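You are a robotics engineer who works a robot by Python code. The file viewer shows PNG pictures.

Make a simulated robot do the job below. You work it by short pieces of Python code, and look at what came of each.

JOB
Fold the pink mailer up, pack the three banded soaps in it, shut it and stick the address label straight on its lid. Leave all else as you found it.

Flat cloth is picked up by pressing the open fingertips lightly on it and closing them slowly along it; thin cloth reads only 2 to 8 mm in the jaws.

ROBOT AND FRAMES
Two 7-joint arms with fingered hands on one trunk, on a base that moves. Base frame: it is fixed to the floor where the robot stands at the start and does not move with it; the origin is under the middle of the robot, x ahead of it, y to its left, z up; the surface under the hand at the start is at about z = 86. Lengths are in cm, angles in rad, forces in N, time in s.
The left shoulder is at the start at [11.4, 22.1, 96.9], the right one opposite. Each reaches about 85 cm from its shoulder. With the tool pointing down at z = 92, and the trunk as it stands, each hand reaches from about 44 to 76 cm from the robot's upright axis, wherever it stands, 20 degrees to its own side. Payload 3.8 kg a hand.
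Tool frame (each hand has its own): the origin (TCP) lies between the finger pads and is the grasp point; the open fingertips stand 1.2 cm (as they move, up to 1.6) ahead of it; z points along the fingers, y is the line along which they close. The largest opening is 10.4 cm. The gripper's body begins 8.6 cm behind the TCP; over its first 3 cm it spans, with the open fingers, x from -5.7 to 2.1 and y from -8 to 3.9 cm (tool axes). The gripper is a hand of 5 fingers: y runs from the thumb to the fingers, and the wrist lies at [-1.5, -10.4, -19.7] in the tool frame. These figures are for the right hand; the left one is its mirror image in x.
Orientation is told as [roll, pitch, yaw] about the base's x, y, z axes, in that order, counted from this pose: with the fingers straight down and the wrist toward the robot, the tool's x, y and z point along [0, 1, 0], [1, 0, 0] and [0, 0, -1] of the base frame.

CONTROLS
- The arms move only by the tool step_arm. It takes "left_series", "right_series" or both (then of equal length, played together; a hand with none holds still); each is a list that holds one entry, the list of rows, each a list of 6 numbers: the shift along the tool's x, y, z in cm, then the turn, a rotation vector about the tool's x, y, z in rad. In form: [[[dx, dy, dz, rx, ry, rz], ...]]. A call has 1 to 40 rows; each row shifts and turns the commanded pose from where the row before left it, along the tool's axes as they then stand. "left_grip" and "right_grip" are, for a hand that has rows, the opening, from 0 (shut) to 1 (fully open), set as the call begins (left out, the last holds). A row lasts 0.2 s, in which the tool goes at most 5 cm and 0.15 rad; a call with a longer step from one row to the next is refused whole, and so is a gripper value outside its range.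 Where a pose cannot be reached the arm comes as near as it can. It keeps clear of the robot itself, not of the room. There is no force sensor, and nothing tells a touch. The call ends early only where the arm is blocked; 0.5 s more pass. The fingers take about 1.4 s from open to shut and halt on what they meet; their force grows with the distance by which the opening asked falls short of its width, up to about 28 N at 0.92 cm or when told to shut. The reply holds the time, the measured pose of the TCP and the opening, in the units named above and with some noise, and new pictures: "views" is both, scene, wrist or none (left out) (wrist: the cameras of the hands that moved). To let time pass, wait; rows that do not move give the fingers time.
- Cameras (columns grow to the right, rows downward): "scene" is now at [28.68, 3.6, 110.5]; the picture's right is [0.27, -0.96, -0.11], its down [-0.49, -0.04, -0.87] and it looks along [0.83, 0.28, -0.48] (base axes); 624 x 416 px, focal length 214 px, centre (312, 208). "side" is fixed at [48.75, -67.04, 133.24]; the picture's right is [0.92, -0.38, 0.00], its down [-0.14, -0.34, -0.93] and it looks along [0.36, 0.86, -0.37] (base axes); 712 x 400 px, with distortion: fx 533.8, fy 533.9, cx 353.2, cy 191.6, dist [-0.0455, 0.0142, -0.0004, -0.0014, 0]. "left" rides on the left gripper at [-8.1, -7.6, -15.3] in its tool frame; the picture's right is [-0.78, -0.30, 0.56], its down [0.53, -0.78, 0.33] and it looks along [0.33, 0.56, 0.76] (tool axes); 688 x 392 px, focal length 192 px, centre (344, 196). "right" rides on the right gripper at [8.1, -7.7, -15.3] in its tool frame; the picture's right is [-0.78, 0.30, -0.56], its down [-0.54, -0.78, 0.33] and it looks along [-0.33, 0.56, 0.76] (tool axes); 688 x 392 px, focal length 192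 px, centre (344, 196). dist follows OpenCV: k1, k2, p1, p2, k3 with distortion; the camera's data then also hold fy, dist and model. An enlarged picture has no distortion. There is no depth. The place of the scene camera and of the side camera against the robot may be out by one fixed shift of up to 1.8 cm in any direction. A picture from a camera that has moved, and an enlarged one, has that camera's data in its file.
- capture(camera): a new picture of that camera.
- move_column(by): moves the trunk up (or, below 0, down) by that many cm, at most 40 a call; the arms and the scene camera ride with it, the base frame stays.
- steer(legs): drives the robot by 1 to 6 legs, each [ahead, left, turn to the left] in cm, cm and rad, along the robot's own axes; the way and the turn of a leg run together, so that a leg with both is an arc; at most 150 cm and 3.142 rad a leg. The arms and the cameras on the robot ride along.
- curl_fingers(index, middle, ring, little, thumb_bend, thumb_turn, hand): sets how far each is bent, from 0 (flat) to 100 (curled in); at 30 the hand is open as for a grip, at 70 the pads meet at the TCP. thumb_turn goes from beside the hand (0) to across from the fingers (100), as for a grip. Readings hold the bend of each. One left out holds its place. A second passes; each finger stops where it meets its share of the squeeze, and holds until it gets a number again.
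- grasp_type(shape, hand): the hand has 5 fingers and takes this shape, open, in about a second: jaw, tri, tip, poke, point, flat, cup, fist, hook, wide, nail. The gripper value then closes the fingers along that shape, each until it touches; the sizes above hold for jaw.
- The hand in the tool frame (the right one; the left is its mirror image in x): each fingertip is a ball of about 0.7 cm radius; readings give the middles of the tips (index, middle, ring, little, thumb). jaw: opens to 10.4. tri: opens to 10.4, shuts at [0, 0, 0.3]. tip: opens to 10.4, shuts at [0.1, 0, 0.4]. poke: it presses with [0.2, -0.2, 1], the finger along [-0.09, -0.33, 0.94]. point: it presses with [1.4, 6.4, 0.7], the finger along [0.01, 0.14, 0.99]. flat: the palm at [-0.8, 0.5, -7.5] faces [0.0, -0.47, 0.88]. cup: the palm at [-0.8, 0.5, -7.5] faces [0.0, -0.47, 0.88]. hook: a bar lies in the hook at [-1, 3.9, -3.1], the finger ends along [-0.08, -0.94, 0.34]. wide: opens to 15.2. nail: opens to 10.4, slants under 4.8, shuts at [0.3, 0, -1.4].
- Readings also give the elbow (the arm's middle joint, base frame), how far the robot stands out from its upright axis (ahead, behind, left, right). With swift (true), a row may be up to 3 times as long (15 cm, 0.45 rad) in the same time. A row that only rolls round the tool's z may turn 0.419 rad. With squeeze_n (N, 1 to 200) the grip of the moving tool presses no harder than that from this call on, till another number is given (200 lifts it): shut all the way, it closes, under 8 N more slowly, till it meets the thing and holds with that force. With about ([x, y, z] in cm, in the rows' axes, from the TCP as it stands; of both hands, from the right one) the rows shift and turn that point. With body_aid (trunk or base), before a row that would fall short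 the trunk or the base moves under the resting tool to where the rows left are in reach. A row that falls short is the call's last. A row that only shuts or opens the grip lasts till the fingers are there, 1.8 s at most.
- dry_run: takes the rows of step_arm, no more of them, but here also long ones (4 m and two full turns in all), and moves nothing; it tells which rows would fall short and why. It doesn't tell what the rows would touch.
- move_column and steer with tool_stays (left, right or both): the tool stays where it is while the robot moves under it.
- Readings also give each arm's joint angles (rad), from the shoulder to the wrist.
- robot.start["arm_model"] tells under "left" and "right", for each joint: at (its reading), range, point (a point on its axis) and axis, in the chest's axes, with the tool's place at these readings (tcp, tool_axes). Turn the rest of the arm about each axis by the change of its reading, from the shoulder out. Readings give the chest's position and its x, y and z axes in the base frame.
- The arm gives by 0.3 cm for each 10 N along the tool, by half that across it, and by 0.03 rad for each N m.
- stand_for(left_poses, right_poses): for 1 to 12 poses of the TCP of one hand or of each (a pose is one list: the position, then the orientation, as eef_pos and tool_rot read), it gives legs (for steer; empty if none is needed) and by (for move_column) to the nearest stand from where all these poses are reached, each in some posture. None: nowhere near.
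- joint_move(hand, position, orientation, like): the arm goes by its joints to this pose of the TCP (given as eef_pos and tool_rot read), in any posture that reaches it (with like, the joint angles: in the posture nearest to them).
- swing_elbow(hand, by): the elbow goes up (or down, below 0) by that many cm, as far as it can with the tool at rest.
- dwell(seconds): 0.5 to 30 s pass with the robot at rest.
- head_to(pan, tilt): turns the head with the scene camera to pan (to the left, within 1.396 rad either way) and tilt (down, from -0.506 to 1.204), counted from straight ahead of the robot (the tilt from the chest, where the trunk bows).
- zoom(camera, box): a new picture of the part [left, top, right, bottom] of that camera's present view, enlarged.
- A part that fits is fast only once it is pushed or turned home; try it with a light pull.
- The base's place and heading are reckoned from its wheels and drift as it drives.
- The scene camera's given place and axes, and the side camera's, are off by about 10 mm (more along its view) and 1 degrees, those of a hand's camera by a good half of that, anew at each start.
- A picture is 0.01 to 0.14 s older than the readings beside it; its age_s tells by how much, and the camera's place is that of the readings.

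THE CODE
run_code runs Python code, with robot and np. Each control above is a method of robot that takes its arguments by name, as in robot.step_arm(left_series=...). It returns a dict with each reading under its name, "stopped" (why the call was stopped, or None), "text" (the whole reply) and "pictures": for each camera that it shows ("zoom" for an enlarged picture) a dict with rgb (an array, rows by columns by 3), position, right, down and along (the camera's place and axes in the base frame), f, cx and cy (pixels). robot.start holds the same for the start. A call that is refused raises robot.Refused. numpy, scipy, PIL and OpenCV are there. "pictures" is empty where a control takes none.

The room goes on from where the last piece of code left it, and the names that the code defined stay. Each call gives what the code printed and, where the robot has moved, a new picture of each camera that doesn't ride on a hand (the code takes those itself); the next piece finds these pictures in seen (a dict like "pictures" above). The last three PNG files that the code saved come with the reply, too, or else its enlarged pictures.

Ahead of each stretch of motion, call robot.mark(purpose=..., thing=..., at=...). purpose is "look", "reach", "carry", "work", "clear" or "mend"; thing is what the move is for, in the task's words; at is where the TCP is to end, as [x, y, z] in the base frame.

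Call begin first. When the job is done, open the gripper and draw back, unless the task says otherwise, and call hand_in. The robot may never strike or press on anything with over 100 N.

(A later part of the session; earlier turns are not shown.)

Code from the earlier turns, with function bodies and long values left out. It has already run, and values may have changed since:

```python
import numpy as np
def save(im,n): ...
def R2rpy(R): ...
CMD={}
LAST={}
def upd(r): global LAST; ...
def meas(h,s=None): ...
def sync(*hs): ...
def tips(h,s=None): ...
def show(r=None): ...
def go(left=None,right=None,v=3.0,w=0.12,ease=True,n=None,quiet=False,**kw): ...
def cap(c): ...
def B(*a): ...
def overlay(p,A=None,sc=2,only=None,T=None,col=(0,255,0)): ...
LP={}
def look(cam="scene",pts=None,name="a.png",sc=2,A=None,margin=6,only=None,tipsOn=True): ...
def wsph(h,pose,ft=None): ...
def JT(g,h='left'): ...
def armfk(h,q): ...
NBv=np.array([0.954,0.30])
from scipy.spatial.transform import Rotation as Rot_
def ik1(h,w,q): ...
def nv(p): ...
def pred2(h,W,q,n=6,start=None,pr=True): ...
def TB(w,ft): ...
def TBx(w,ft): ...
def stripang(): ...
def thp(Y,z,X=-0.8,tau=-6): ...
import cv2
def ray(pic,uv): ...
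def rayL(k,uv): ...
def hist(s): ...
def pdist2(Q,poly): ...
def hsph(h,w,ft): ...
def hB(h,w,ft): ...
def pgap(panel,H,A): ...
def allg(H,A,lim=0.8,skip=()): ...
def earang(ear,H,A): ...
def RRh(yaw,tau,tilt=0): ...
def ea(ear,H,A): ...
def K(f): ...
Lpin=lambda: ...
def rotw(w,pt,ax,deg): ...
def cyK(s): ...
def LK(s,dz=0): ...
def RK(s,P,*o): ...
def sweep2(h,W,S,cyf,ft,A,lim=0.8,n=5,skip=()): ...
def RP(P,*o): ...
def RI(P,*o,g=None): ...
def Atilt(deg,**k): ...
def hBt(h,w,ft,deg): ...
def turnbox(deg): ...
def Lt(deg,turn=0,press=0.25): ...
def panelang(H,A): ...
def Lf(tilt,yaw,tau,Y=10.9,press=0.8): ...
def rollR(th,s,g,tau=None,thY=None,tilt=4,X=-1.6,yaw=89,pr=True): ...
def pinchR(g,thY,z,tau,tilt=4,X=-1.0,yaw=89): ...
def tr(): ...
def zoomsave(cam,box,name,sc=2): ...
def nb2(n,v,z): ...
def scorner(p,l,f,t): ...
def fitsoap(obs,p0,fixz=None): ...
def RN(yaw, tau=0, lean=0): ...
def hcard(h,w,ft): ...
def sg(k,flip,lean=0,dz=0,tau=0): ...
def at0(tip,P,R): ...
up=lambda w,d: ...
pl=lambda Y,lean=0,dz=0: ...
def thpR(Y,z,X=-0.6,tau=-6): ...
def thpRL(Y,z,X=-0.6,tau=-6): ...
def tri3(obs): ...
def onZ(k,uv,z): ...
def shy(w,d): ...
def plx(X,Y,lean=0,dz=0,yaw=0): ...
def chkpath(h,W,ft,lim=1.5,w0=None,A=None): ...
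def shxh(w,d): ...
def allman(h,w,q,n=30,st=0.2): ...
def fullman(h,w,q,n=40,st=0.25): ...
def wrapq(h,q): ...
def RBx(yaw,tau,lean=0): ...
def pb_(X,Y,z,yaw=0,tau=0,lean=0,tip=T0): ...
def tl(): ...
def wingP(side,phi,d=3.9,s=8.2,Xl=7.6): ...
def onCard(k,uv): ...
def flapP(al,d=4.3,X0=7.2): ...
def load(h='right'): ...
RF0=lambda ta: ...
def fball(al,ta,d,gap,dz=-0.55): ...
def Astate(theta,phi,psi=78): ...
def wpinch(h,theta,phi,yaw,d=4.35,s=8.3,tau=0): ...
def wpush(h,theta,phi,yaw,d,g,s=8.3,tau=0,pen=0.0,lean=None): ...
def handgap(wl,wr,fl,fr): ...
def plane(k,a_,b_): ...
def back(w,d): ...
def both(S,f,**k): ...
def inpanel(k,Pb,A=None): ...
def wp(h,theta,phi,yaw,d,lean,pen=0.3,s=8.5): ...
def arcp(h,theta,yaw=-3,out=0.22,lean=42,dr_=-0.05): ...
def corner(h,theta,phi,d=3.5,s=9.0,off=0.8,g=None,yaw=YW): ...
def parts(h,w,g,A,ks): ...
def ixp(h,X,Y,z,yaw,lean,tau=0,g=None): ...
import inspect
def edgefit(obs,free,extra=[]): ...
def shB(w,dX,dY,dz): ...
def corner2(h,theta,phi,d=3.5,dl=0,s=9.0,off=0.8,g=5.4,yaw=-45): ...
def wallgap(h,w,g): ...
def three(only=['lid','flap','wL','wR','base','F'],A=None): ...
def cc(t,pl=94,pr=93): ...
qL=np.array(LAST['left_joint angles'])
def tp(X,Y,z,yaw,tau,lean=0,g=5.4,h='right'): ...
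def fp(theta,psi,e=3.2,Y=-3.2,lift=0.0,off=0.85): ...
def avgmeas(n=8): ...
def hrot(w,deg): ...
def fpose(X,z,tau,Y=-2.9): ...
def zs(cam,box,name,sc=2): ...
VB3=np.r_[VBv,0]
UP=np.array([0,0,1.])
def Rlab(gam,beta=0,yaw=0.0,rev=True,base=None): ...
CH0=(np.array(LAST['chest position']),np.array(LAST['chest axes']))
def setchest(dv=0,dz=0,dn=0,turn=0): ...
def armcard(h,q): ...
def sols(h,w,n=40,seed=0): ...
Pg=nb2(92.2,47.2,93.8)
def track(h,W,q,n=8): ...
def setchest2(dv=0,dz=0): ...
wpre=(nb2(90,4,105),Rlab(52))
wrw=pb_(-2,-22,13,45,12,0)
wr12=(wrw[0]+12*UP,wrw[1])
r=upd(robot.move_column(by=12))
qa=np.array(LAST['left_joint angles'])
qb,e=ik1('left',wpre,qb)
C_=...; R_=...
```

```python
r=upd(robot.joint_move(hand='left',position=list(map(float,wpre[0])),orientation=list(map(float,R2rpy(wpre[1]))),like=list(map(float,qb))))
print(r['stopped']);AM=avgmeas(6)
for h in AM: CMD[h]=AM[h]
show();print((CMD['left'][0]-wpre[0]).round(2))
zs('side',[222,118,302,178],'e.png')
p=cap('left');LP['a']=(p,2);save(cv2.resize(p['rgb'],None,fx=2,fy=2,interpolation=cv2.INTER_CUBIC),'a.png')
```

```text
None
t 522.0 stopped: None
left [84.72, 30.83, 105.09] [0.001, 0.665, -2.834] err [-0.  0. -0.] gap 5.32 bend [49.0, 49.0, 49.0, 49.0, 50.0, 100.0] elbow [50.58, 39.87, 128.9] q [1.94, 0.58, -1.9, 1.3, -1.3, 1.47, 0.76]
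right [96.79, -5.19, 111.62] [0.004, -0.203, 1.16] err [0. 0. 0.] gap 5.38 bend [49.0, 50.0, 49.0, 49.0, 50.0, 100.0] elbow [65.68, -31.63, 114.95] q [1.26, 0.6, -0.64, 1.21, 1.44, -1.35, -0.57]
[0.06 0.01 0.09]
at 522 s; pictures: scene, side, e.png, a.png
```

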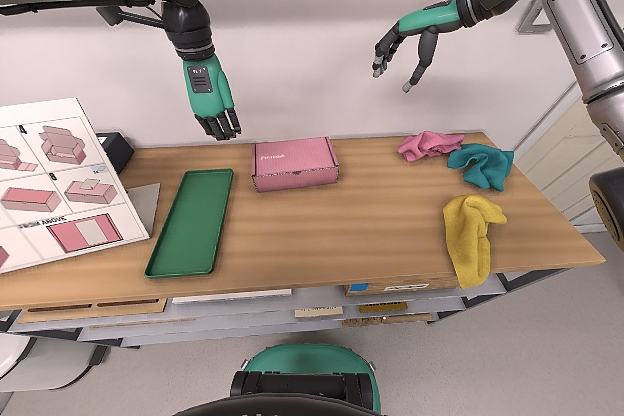

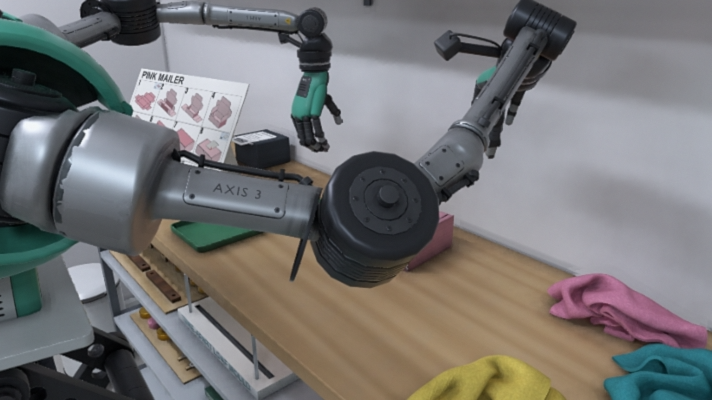

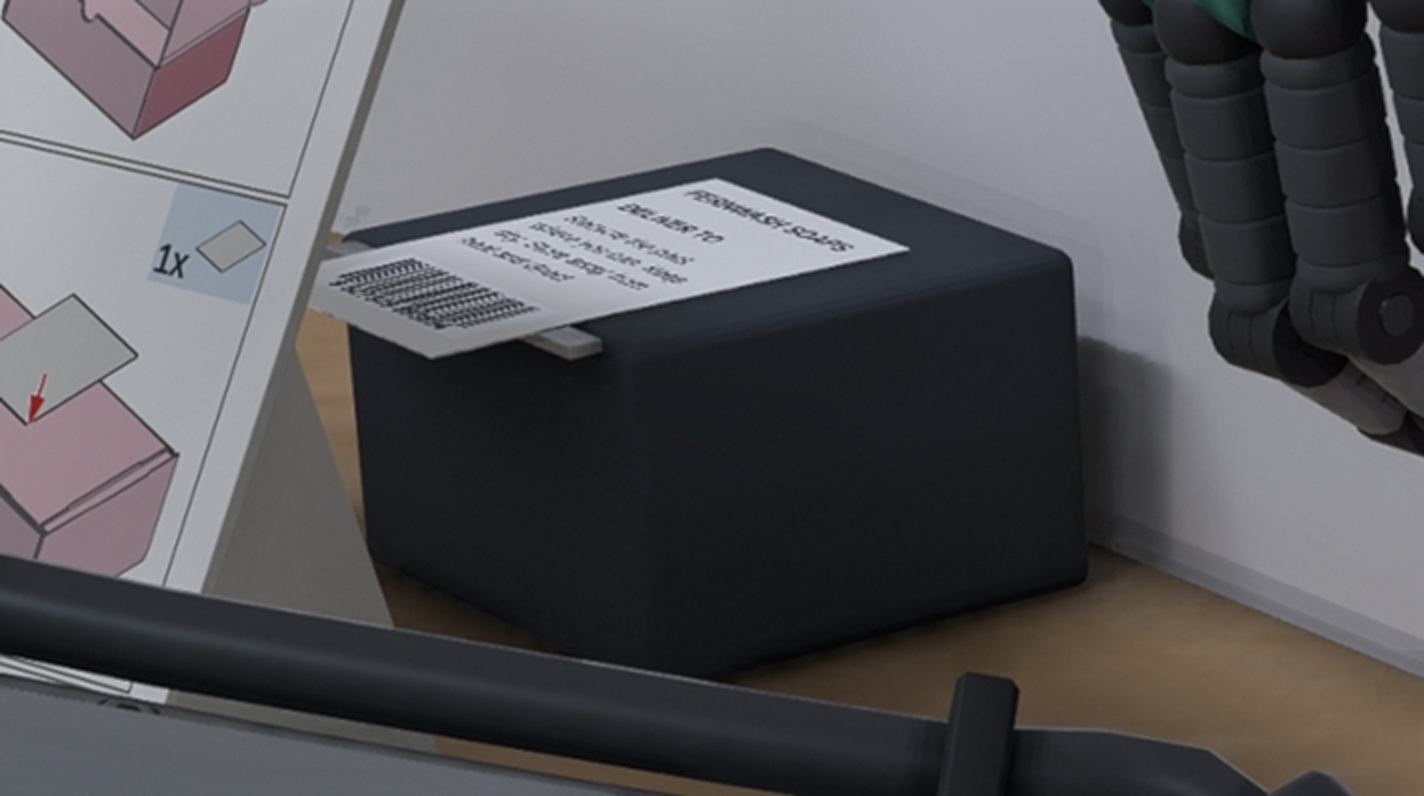

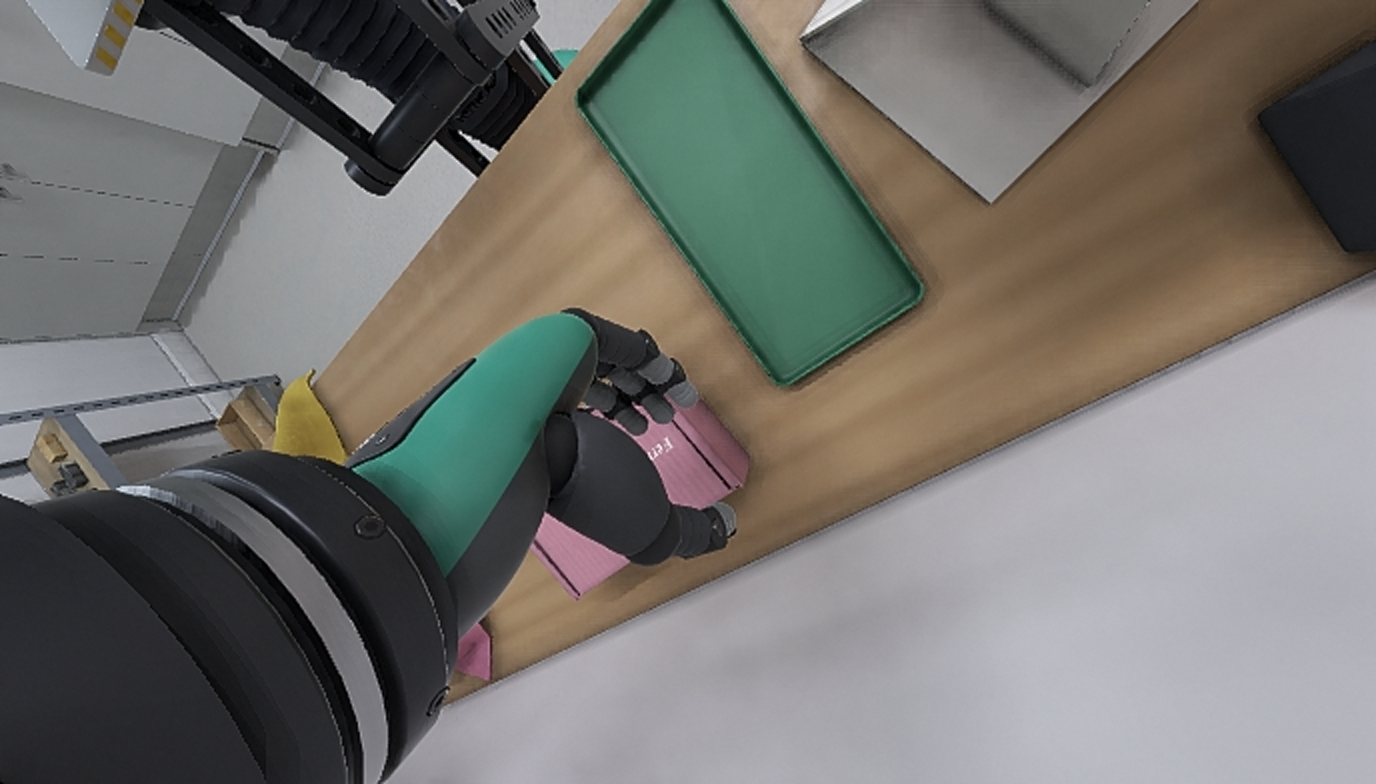

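```python
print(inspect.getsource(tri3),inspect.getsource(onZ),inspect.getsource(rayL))
p=zs('side',[120,50,360,185],'d.png');save(overlay(p,None,2,[],T=tips('left')),'d.png')
p=zs('scene',[0,85,165,260],'c.png')
```

```text
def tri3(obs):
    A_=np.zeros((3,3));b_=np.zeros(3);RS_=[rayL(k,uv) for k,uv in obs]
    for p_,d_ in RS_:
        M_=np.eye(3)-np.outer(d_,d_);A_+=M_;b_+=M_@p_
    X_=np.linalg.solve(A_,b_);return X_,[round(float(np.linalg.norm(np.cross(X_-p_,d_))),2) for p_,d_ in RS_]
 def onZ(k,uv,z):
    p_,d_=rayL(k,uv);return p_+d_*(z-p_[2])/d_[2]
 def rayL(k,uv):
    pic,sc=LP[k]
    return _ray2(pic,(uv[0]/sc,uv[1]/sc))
at 522 s; pictures: d.png, c.png
```

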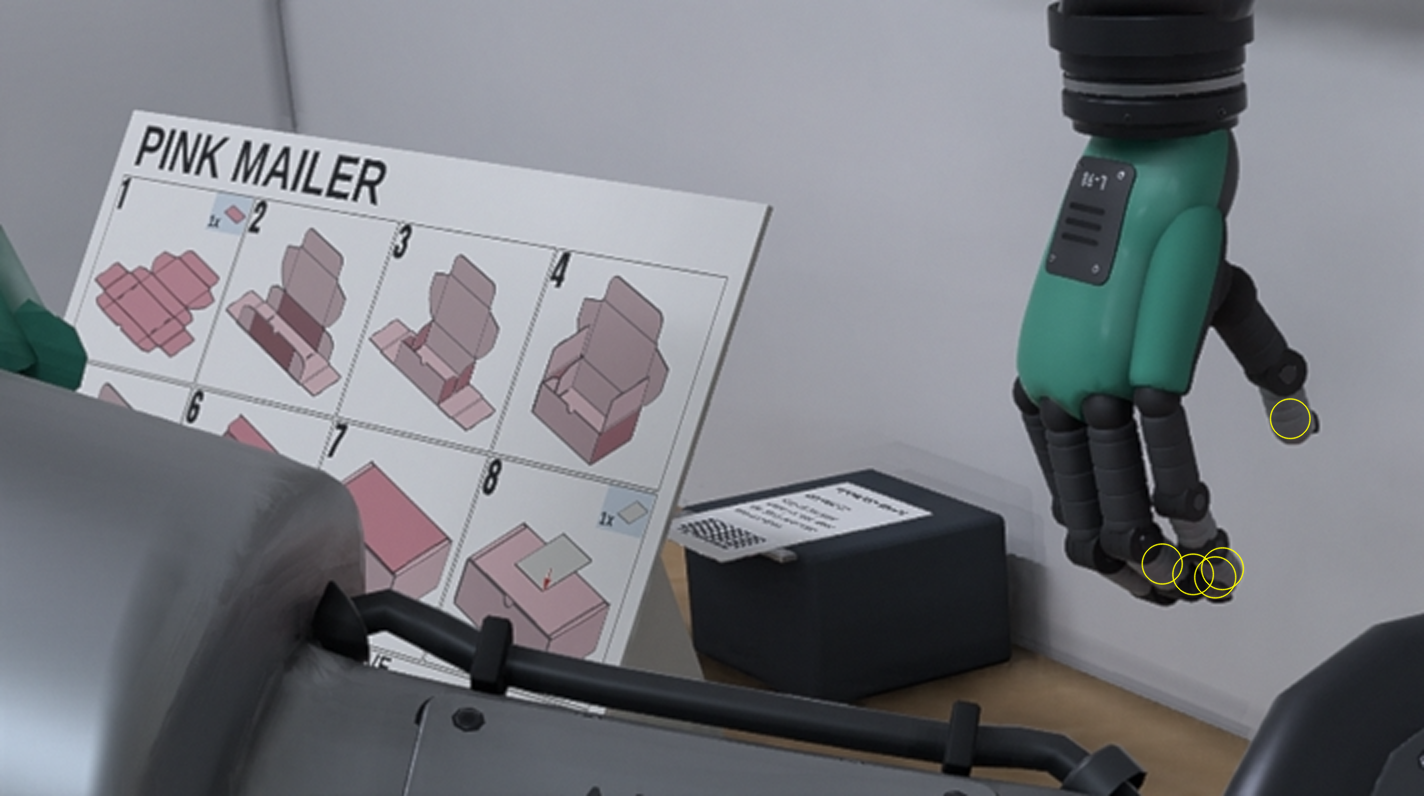

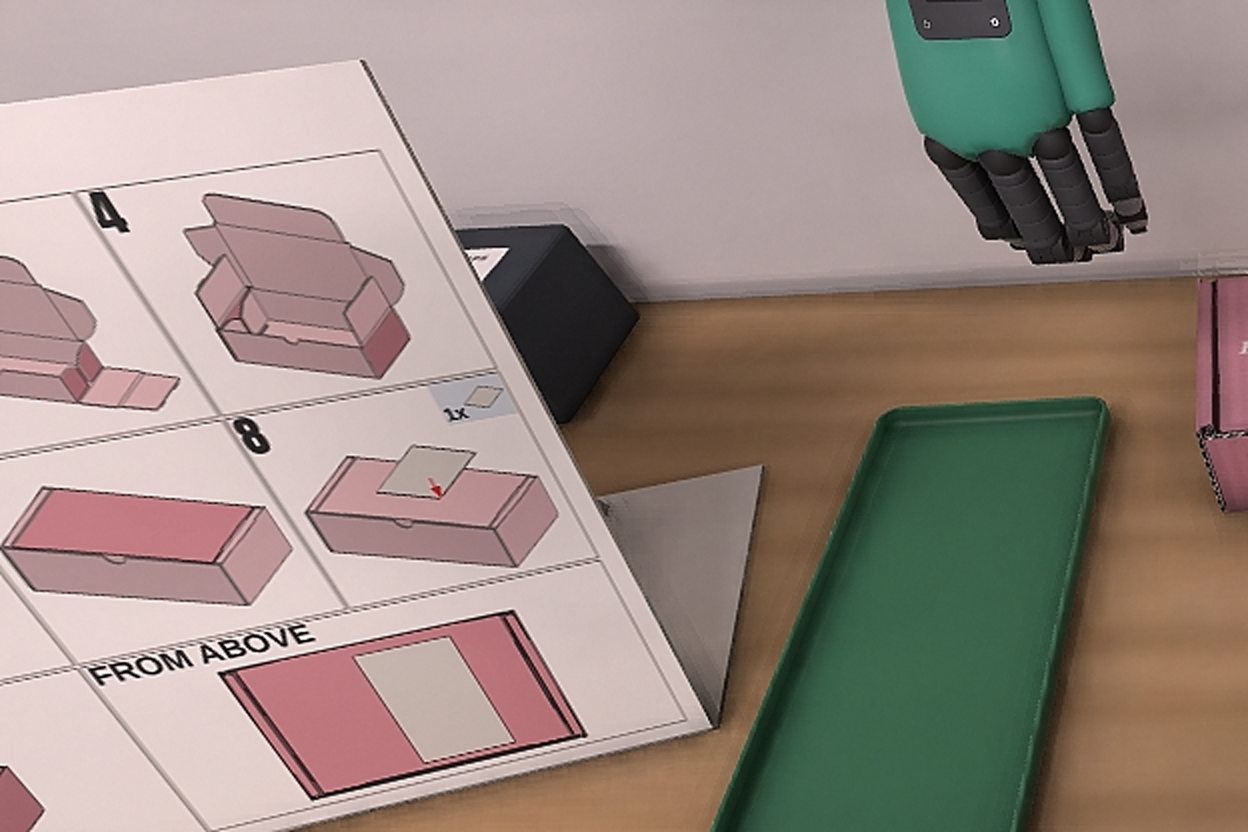

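```python
X,e=tri3([('d',(770,206)),('c',(363,60))]);print('card TR',nv(X).round(1),e);cTR=nv(X)
print('card TL',nv(onZ('d',(135,110),X[2])).round(1));cTL=nv(onZ('d',(135,110),X[2]))
X,e=tri3([('e',(911,248)),('c',(509,247))]);print('label far right',nv(X).round(2),e)
X2,e=tri3([('e',(1087,578)),('c',(639,316))]);print('disp foot',nv(X2).round(2),e)
print('disp foot on bench',nv(onZ('e',(1087,578),86.15)).round(2),nv(onZ('c',(639,316),86.15)).round(2),nv(onZ('c',(566,423),86.15)).round(2),nv(onZ('a',(1258,118),86.15)).round(2),nv(onZ('a',(1348,250),86.15)).round(2))
for z in (X[2],93.3,93.7):
    print(z,[nv(onZ('e',uv,z))[:2].round(2).tolist() for uv in [(911,248),(716,178),(530,331),(432,358),(567,346),(602,339)]])
print(nv(onZ('c',(718,727),86.3)).round(1),nv(onZ('a',(803,42),86.3)).round(1),nv(onZ('a',(991,203),86.3)).round(1),nv(onZ('a',(1088,87),86.3)).round(1))
```

```text
card TR [ 85.5  26.1 112.6] [0.03, 0.03]
card TL [ 76.6  67.5 112.6]
label far right [102.51  42.74  93.79] [0.07, 0.07]
disp foot [105.18  40.79  86.39] [0.07, 0.07]
disp foot on bench [105.44  41.27  86.15] [105.62  41.12  86.15] [94.88 41.19 86.15] [94.74 41.22 86.15] [105.13  41.41  86.15]
93.7891538812038 [[102.36, 42.57], [102.29, 50.15], [93.23, 42.54], [90.8, 42.18], [93.24, 41.11], [94.02, 41.06]]
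93.3 [[103.3, 44.06], [103.23, 51.73], [94.06, 44.03], [91.6, 43.67], [94.07, 42.58], [94.86, 42.54]]
93.7 [[102.53, 42.84], [102.46, 50.43], [93.39, 42.81], [90.94, 42.45], [93.39, 41.37], [94.17, 41.33]]
[71.3 23.1 86.3] [71.1 23.4 86.3] [89.6 27.5 86.3] [86.8 35.3 86.3]
at 522 s; pictures: none, as the robot has not moved
```

```python
f0_,f1_,t0_,t1_=np.array([71.2,23.3,86.3]),np.array([62.3,64.7,86.3]),cTR,cTL
cardP=np.array([(f0_+(f1_-f0_)*u)*(1-t)+(t0_+(t1_-t0_)*u)*t for u in np.linspace(0,1,36) for t in np.linspace(0,1,26)])
wd=(nb2(95.5,7,107.5),Rlab(53))
print([hcard('left',(wd[0]+d_*VB3,wd[1]),JT(.23)) for d_ in range(0,32,4)])
C_,R_,N_=wsph('left',wd,JT(.23));print((C_[:,2]+R_).max(),(C_[:,:2]@NBv+R_).max())
CHs=(list(LAST['chest position']),list(LAST['chest axes']))
q0=np.array(LAST['left_joint angles']);o,q=track('left',[CMD['left'],wd],q0);print(*o[-1])
LAST['chest position']=list(np.array(CHs[0])+28*VB3)
W=[(wd[0]+28*VB3,wd[1]),(nb2(92,46.8,101),Rlab(56)),(nb2(91.4,46.8,94.1),Rlab(57)),(nb2(93.5,46.8,94.1),Rlab(57)),(nb2(96.8,46.8,102),Rlab(48))]
o,q=track('left',W,q)
for x_,w in zip(o,W): print(*x_,hcard('left',w,JT(.23)))
LAST['chest position']=CHs[0]
```

```text
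[('cam', 15.6), ('index', 13.3), ('index', 9.4), ('index', 5.7), ('index', 2.6), ('middle', 1.9), ('ring', 2.3), ('palm', 3.1)]
133.791995788713 98.32833953584066
[1.91, 0.43, -1.88, 0.89, -1.26, 1.58, 0.5] card 19.4 lim 0.43 el [62.0, 19.0, 128.0] 
[1.91, 0.43, -1.88, 0.89, -1.26, 1.58, 0.5] card 9.9 lim 0.43 el [62.0, 47.0, 128.0]  ('palm', 3.1)
[1.87, 0.75, -1.94, 1.12, -1.31, 1.5, 0.4] card 5.3 lim 0.5 el [58.0, 55.0, 126.0]  ('palm', 3.2)
[1.76, 0.75, -1.97, 1.11, -1.32, 1.39, 0.4] card 2.6 lim 0.6 el [59.0, 55.0, 124.0]  ('wrist', 3.0)
[1.73, 0.66, -1.95, 0.95, -1.3, 1.41, 0.33] card 2.7 lim 0.6 el [60.0, 53.0, 123.0]  ('wrist', 5.1)
[1.85, 0.68, -1.93, 0.98, -1.34, 1.39, 0.35] card 3.8 lim 0.61 el [60.0, 54.0, 126.0]  ('palm', 6.4)
at 522 s; pictures: none, as the robot has not moved
```

```python
for n_,z_,g_ in [(96.5,107,52),(96.5,102,53),(96,100,55),(95,100,58),(97.5,102,50),(98,104,48)]:
    w=(nb2(n_,7,z_),Rlab(g_));o,q=track('left',[CMD['left'],w],q0)
    print(n_,z_,g_,min(hcard('left',(w[0]+d_*VB3,w[1]),JT(.23))[1] for d_ in range(0,30,2)),o[-1][0],o[-1][-1])
```

```text
96.5 107 52 2.9 [1.89, 0.41, -1.88, 0.83, -1.27, 1.56, 0.48] 
96.5 102 53 3.5 [1.81, 0.4, -1.9, 0.83, -1.28, 1.49, 0.48] 
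96 100 55 3.6 [1.78, 0.39, -1.9, 0.81, -1.27, 1.49, 0.46] 
95 100 58 3.2 [1.78, 0.38, -1.9, 0.79, -1.24, 1.54, 0.45] 
97.5 102 50 4.0 [1.81, 0.41, -1.9, 0.85, -1.3, 1.44, 0.49] 
98 104 48 4.1 [1.84, 0.42, -1.9, 0.87, -1.32, 1.43, 0.5]
at 522 s; pictures: none, as the robot has not moved
```

```python
wd=(nb2(97.5,7,102.5),Rlab(50))
robot.mark(purpose='reach',thing='address label on the dispenser',at=list(map(float,nb2(92.5,46.8,94.0))))
go(left=[wd],v=3.5,quiet=True,left_grip=0.235,squeeze_n=200)
hd=LAST['robot x, y, heading'][2];BASE0=list(LAST['robot x, y, heading'])
r=upd(robot.steer(legs=[[float(28*np.sin(hd-0.3047)),float(28*np.cos(hd-0.3047)),0]]));print(r['stopped'],r['robot x, y, heading'])
AM=avgmeas(6)
for h in AM: CMD[h]=AM[h]
show();print(nv(CMD['left'][0]).round(2))
p=zs('side',[120,50,360,185],'d.png');save(overlay(p,None,2,[],T=tips('left')),'d.png')
p=cap('left');LP['a']=(p,2);save(cv2.resize(p['rgb'],None,fx=2,fy=2,interpolation=cv2.INTER_CUBIC),'a.png')
```

```text
None [22.78, 25.62, 0.218]
t 525.8 stopped: None
left [82.41, 62.49, 102.48] [0.002, 0.696, -2.845] err [0. 0. 0.] gap 2.29 bend [61.0, 61.0, 61.0, 60.0, 61.0, 100.0] elbow [45.84, 62.45, 125.98] q [1.82, 0.42, -1.89, 0.86, -1.31, 1.45, 0.48]
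right [88.6, 21.28, 111.66] [0.004, -0.203, 1.16] err [-0.  0.  0.] gap 5.38 bend [49.0, 50.0, 49.0, 49.0, 50.0, 100.0] elbow [57.33, -5.03, 114.79] q [1.26, 0.6, -0.64, 1.21, 1.44, -1.35, -0.57]
[ 97.37  34.89 102.48]
at 526 s; pictures: scene, side, d.png, a.png
```

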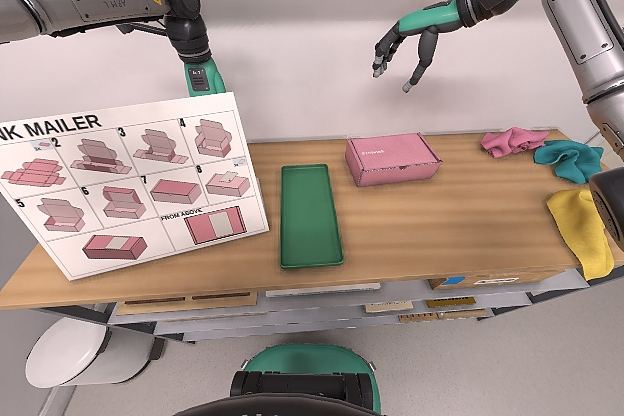

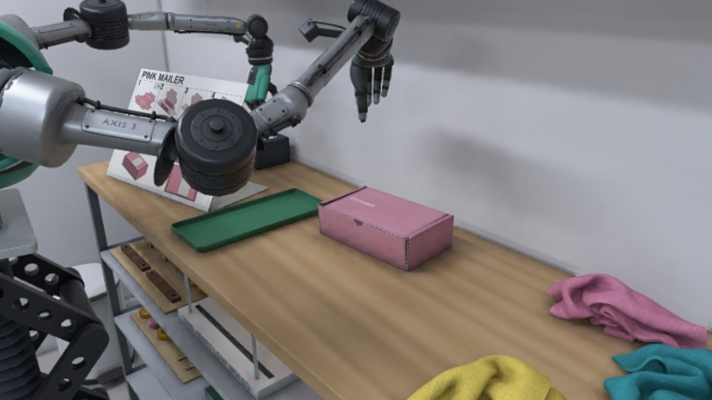

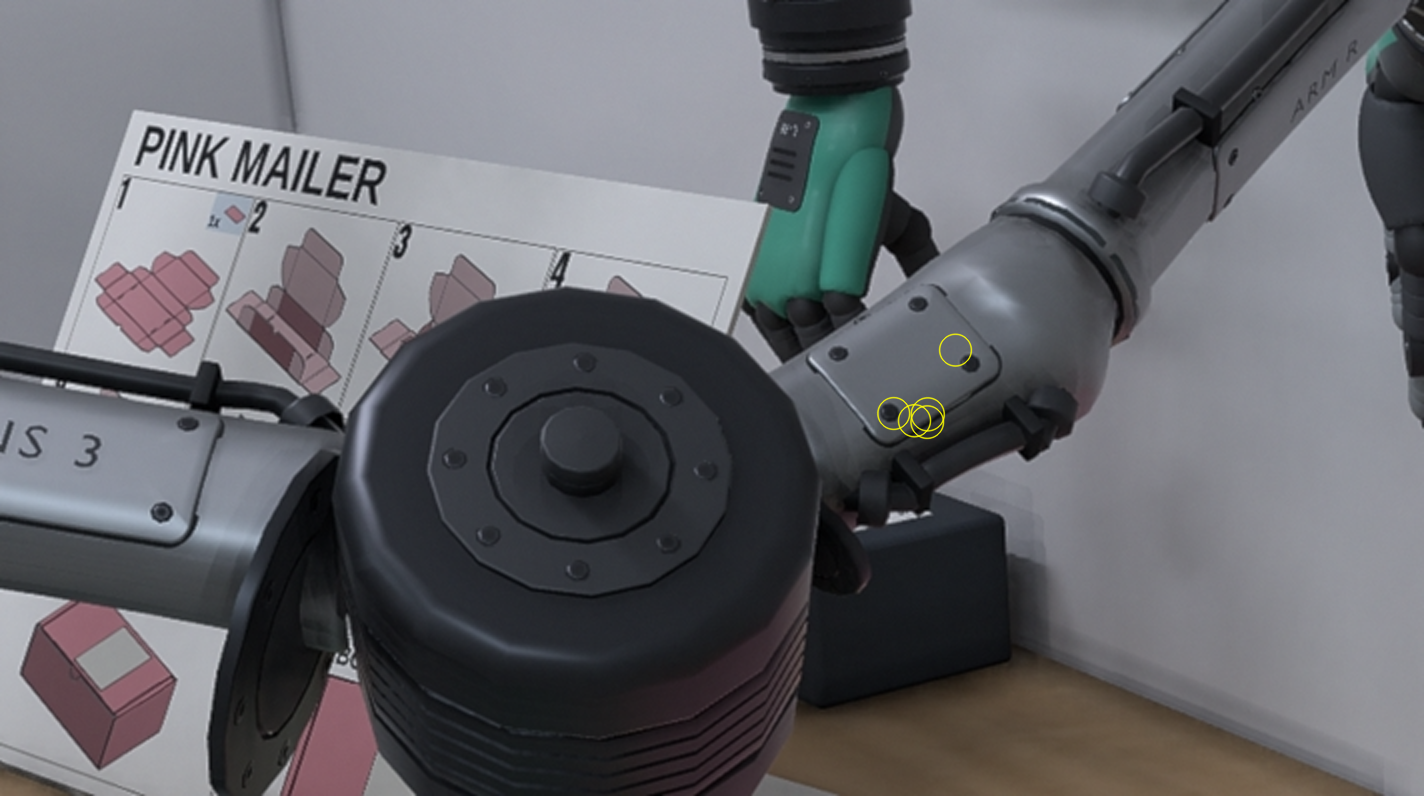

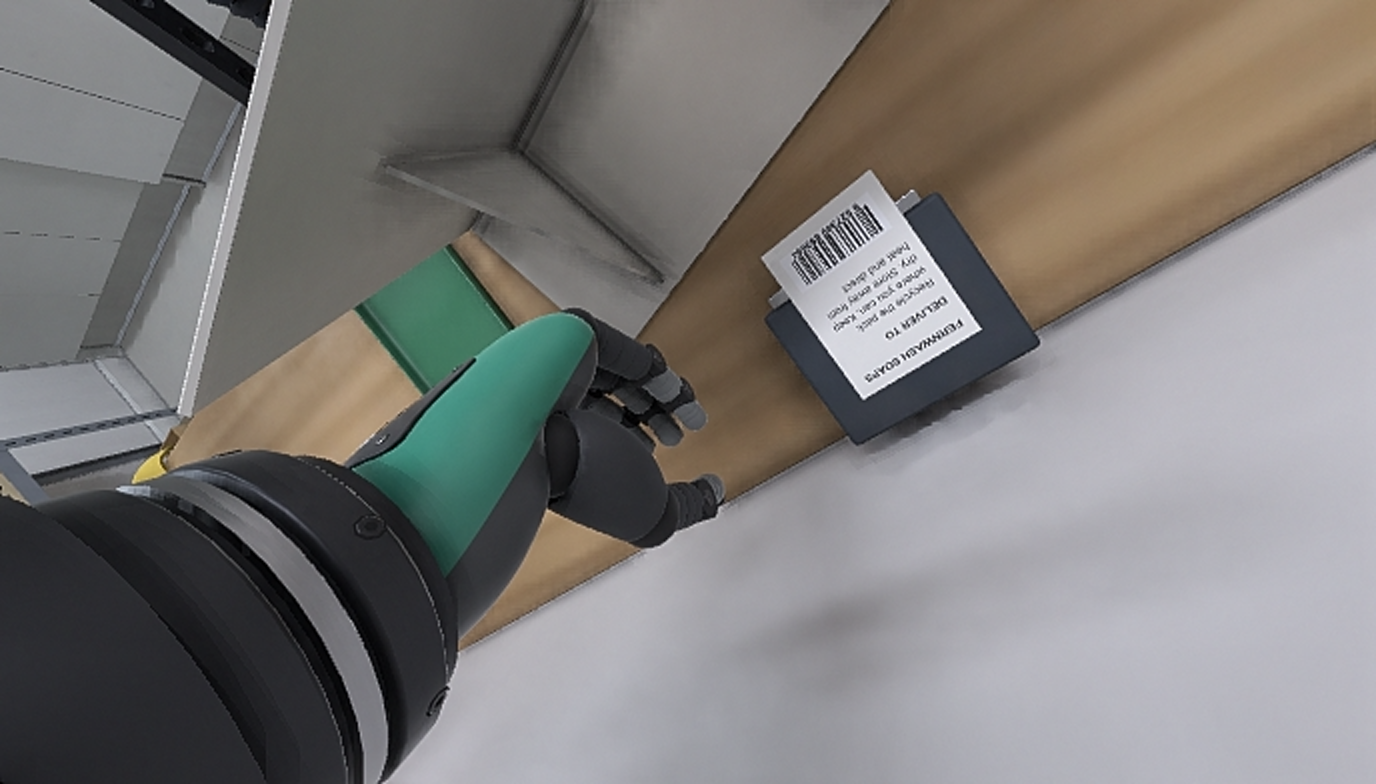

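```python
p=zs('left',[370,75,530,230],'a.png')
p=zs('left',[300,170,400,275],'b.png');save(overlay(p,None,2,[],T=tips('left')),'b.png')
print(nv(p['position']).round(1));pm,Rm=meas('left');print(((tips('left')-pm)@Rm).round(2))
```

```text
[ 94.   42.8 119.8]
[[-0.61  1.9   0.4 ]
 [ 1.09  1.91  0.4 ]
 [ 2.69  1.99 -0.05]
 [ 4.27  2.2  -1.24]
 [ 0.01 -1.96  0.41]]
at 526 s; pictures: a.png, b.png
```

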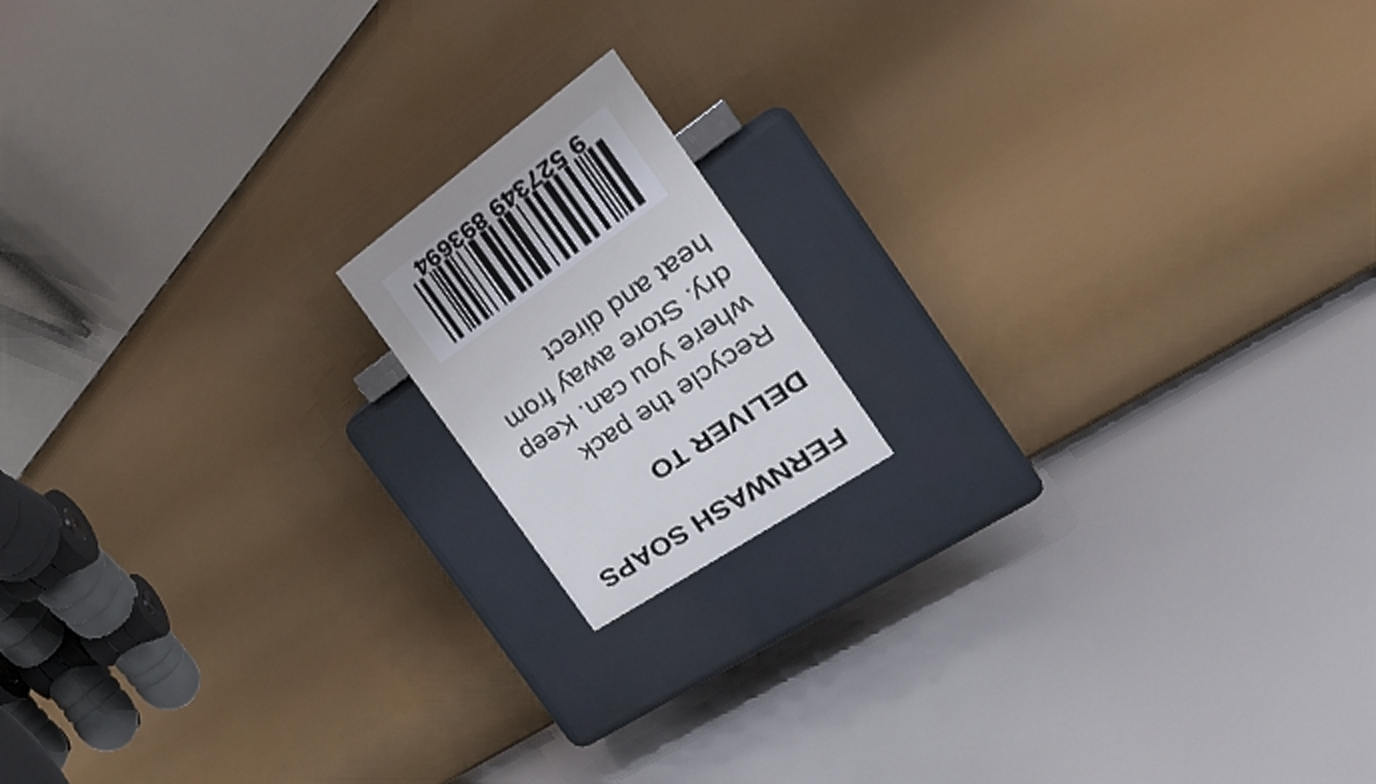

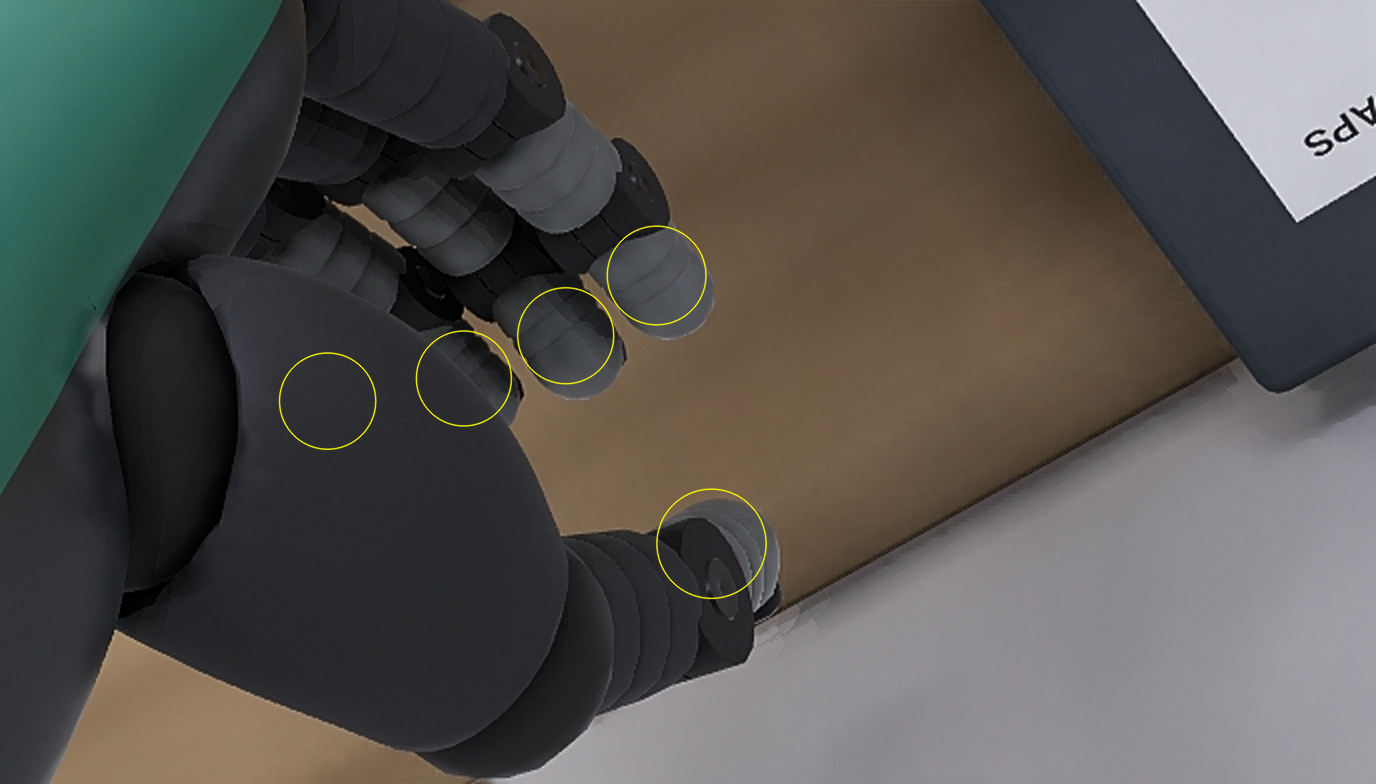

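```python
for z in (93.3,93.65):
    Q=np.array([nv(onZ('a',uv,z))[:2] for uv in [(596,631),(894,453),(613,49),(336,273),(354,378),(722,100),(389,351),(677,135)]]);print(z,Q.round(2).tolist())
    print('w',np.linalg.norm(Q[0]-Q[1]).round(2),np.linalg.norm(Q[2]-Q[3]).round(2),np.linalg.norm(Q[6]-Q[7]).round(2),'l',np.linalg.norm(Q[0]-Q[3]).round(2),np.linalg.norm(Q[1]-Q[2]).round(2))
tp_=tips('left')
for i,uv in [(0,(668,293)),(1,(577,353)),(4,(725,553))]:
    p_,d_=rayL('b',uv);P_=p_+d_*((tp_[i]-p_)@d_);print(i,nv(P_-tp_[i]).round(2))
# odometry check with the box
p=look('scene',B([[-9,14,0],[-9,-14,0],[9,14,10],[9,-14,10]]),'c.png',2,only=['F','lid','base'],tipsOn=False)
```

```text
93.3 [[102.75, 42.93], [102.68, 50.58], [91.22, 50.49], [91.26, 42.83], [93.68, 41.7], [93.64, 51.66], [93.66, 42.78], [93.66, 50.58]]
w 7.65 7.66 7.79 l 11.48 11.46
93.65 [[102.63, 42.93], [102.57, 50.48], [91.25, 50.39], [91.3, 42.83], [93.68, 41.71], [93.64, 51.54], [93.67, 42.78], [93.67, 50.47]]
w 7.55 7.55 7.69 l 11.33 11.31
0 [ 0.3  -0.    0.04]
1 [ 0.31 -0.    0.04]
4 [0.2  0.09 0.02]
at 526 s; pictures: c.png
```

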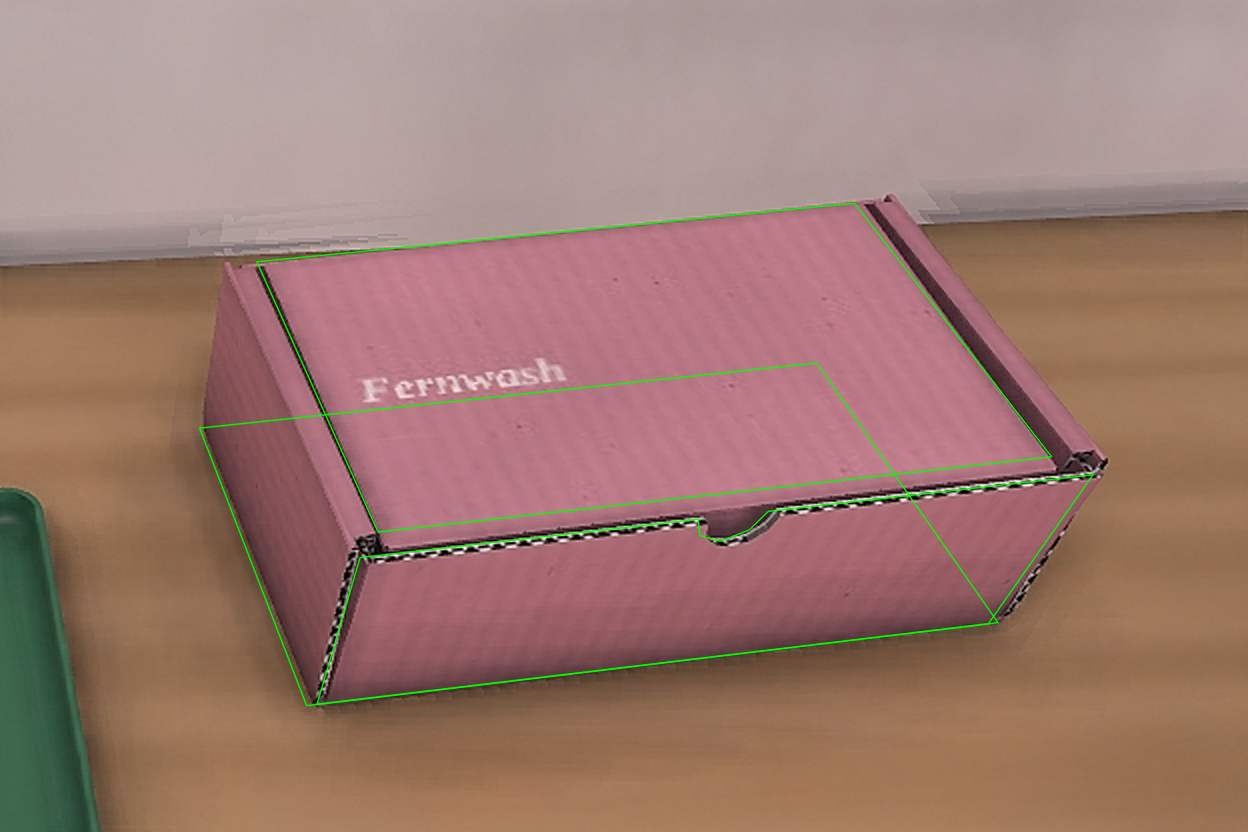

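```python
FL=np.array([0,1.9,0.4]);VL=46.65
def lp(n,z,gam=57,v=None,tip=FL): return at0(tip,nb2(n,VL if v is None else v,z),Rlab(gam,yaw=0.5))
W=[lp(93.0,99.2,54,43.5),lp(90.3,97.0,57),lp(89.6,94.3,57)]
q0=np.array(LAST['left_joint angles'])
Wall=[CMD['left']]+W+[lp(89.6,92.55),lp(91.8,92.65),lp(91.5,93.95)]
o,q=track('left',Wall,q0)
for x_,w in zip(o,Wall): print(*x_,hcard('left',w,JT(.23)))
robot.mark(purpose='reach',thing='free end of the address label',at=list(map(float,Wall[-2][0])))
go(left=W,v=2.2,quiet=True);show()
p=zs('left',[300,140,440,280],'a.png');save(overlay(p,None,2,[],T=tips('left')),'a.png')
p=zs('side',[120,20,330,150],'d.png')
print(nv(tips('left')[0]).round(2),nv(tips('left')[4]).round(2))
```

```text
[1.82, 0.42, -1.89, 0.86, -1.31, 1.45, 0.48] card 6.8 lim 0.56 el [62.0, 46.0, 126.0]  ('palm', 4.7)
[1.83, 0.65, -1.92, 1.02, -1.31, 1.47, 0.42] card 5.9 lim 0.53 el [60.0, 53.0, 126.0]  ('palm', 4.5)
[1.82, 0.75, -1.94, 1.11, -1.31, 1.48, 0.41] card 4.1 lim 0.53 el [59.0, 55.0, 125.0]  ('wrist', 3.5)
[1.79, 0.77, -1.95, 1.15, -1.33, 1.42, 0.43] card 3.0 lim 0.58 el [58.0, 56.0, 124.0]  ('wrist', 2.4)
[1.76, 0.76, -1.96, 1.14, -1.33, 1.39, 0.42] card 2.3 lim 0.61 el [59.0, 56.0, 123.0]  ('wrist', 2.6)
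[1.72, 0.67, -1.94, 0.97, -1.31, 1.41, 0.35] card 2.4 lim 0.6 el [60.0, 53.0, 123.0]  ('wrist', 4.7)
[1.75, 0.69, -1.94, 1.01, -1.31, 1.43, 0.36] card 3.1 lim 0.58 el [60.0, 54.0, 124.0]  ('wrist', 4.3)
t 528.0 stopped: None
left [72.86, 71.65, 95.73] [-0.007, 0.581, -2.83] err [ 0.07 -0.16  0.06] gap 2.29 bend [61.0, 61.0, 61.0, 60.0, 61.0, 100.0] elbow [39.03, 70.47, 124.22] q [1.78, 0.78, -1.93, 1.16, -1.35, 1.43, 0.44]
right [88.63, 21.09, 111.53] [0.004, -0.203, 1.16] err [ 0.03 -0.19 -0.13] gap 5.38 bend [49.0, 50.0, 49.0, 49.0, 50.0, 100.0] elbow [57.46, -5.2, 114.97] q [1.26, 0.6, -0.64, 1.21, 1.44, -1.35, -0.57]
[89.63 47.1  94.36] [92.87 46.5  96.46]
at 528 s; pictures: scene, side, a.png, d.png
```

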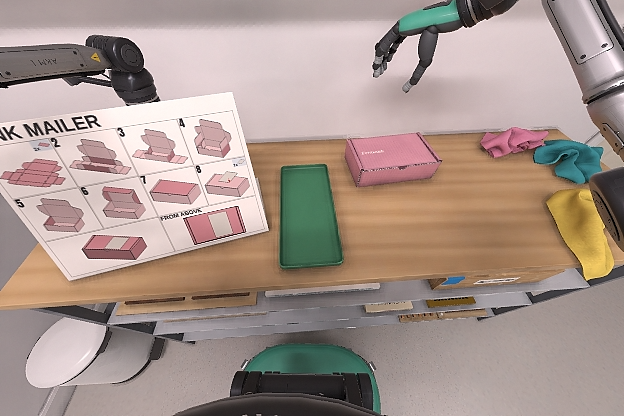

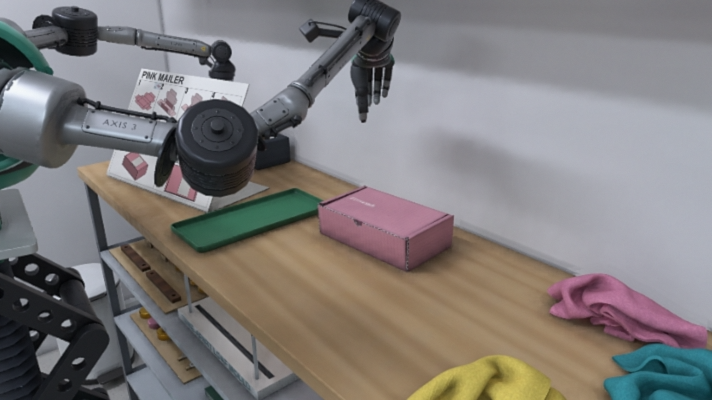

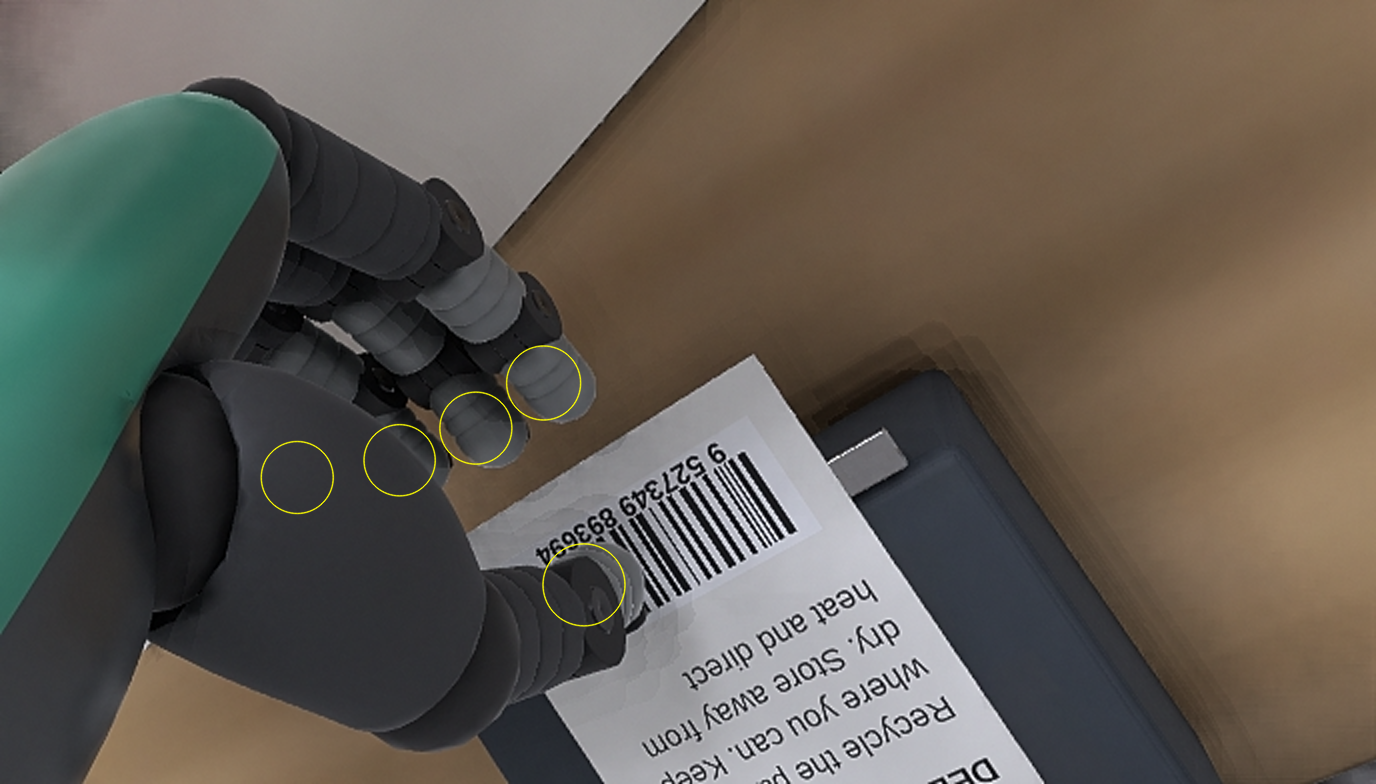

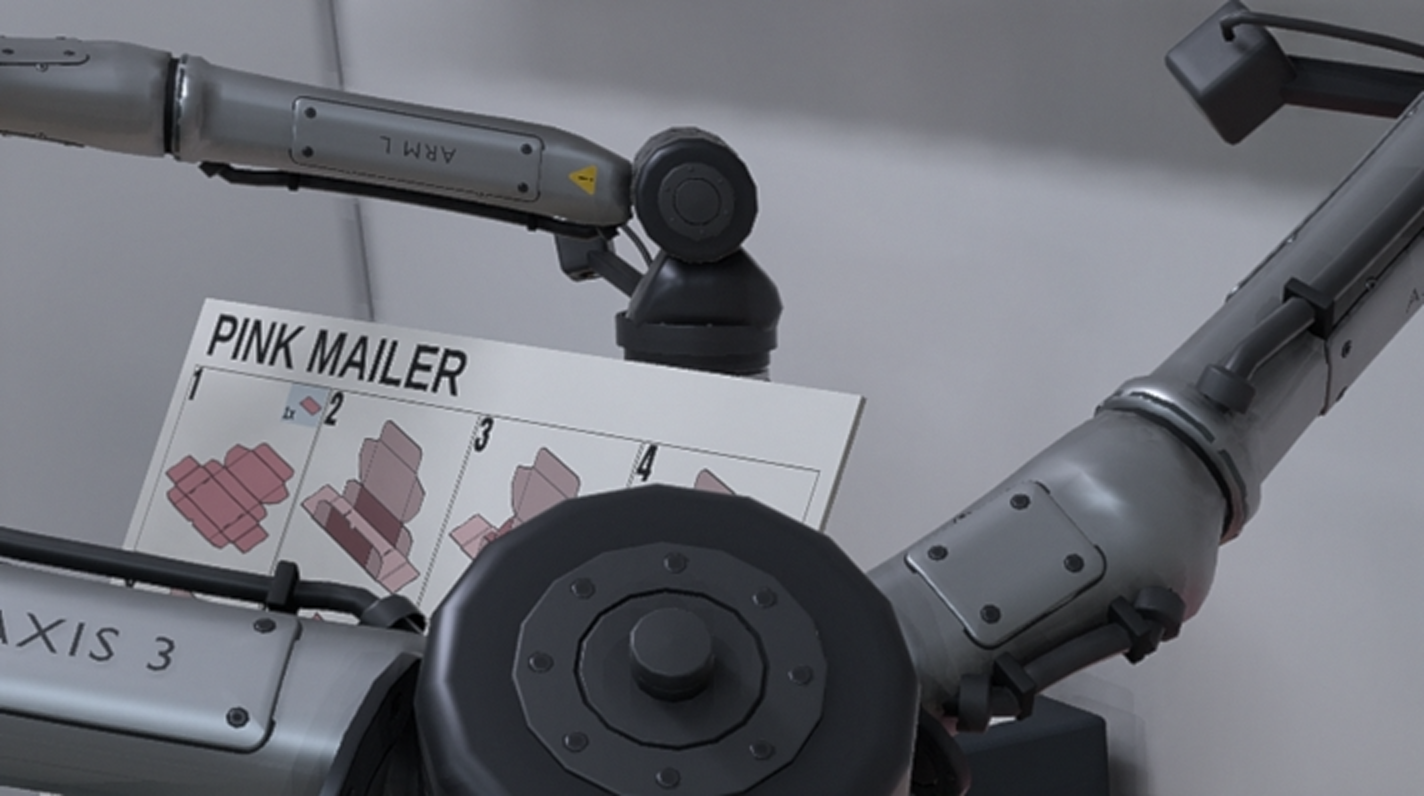

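```python
for z in (93.0,93.3,93.65): print(z,[nv(onZ('a',uv,z))[:2].round(2).tolist() for uv in [(753,354),(468,534),(883,429),(826,461)]])
tp_=tips('left')
for i,uv in [(0,(560,387)),(1,(492,432)),(4,(603,585))]:
    p_,d_=rayL('a',uv);P_=p_+d_*((tp_[i]-p_)@d_);print(i,nv(P_-tp_[i]).round(2))
print(nv(LP['a'][0]['position']).round(1))
```

```text
93.0 [[91.37, 50.46], [91.44, 43.26], [93.8, 51.69], [93.8, 50.48]]
93.3 [[91.34, 50.52], [91.41, 43.43], [93.74, 51.73], [93.73, 50.54]]
93.65 [[91.31, 50.58], [91.38, 43.62], [93.66, 51.78], [93.66, 50.6]]
0 [ 0.25  0.21 -0.07]
1 [ 0.25  0.21 -0.09]
4 [ 0.19  0.26 -0.08]
[ 89.5  54.4 113.3]
at 528 s; pictures: none, as the robot has not moved
```

```python
VL=46.62
W=[lp(89.7,92.55),lp(91.7,92.6),lp(91.45,93.9)]
go(left=W,v=0.9,quiet=True)
p=zs('left',[300,140,460,310],'a.png');save(overlay(p,None,2,[],T=tips('left')),'a.png')
print(nv(tips('left')[0]).round(2),nv(tips('left')[4]).round(2))
```

```text
[91.54 46.98 93.97] [94.78 46.38 96.07]
at 530 s; pictures: scene, side, a.png
```

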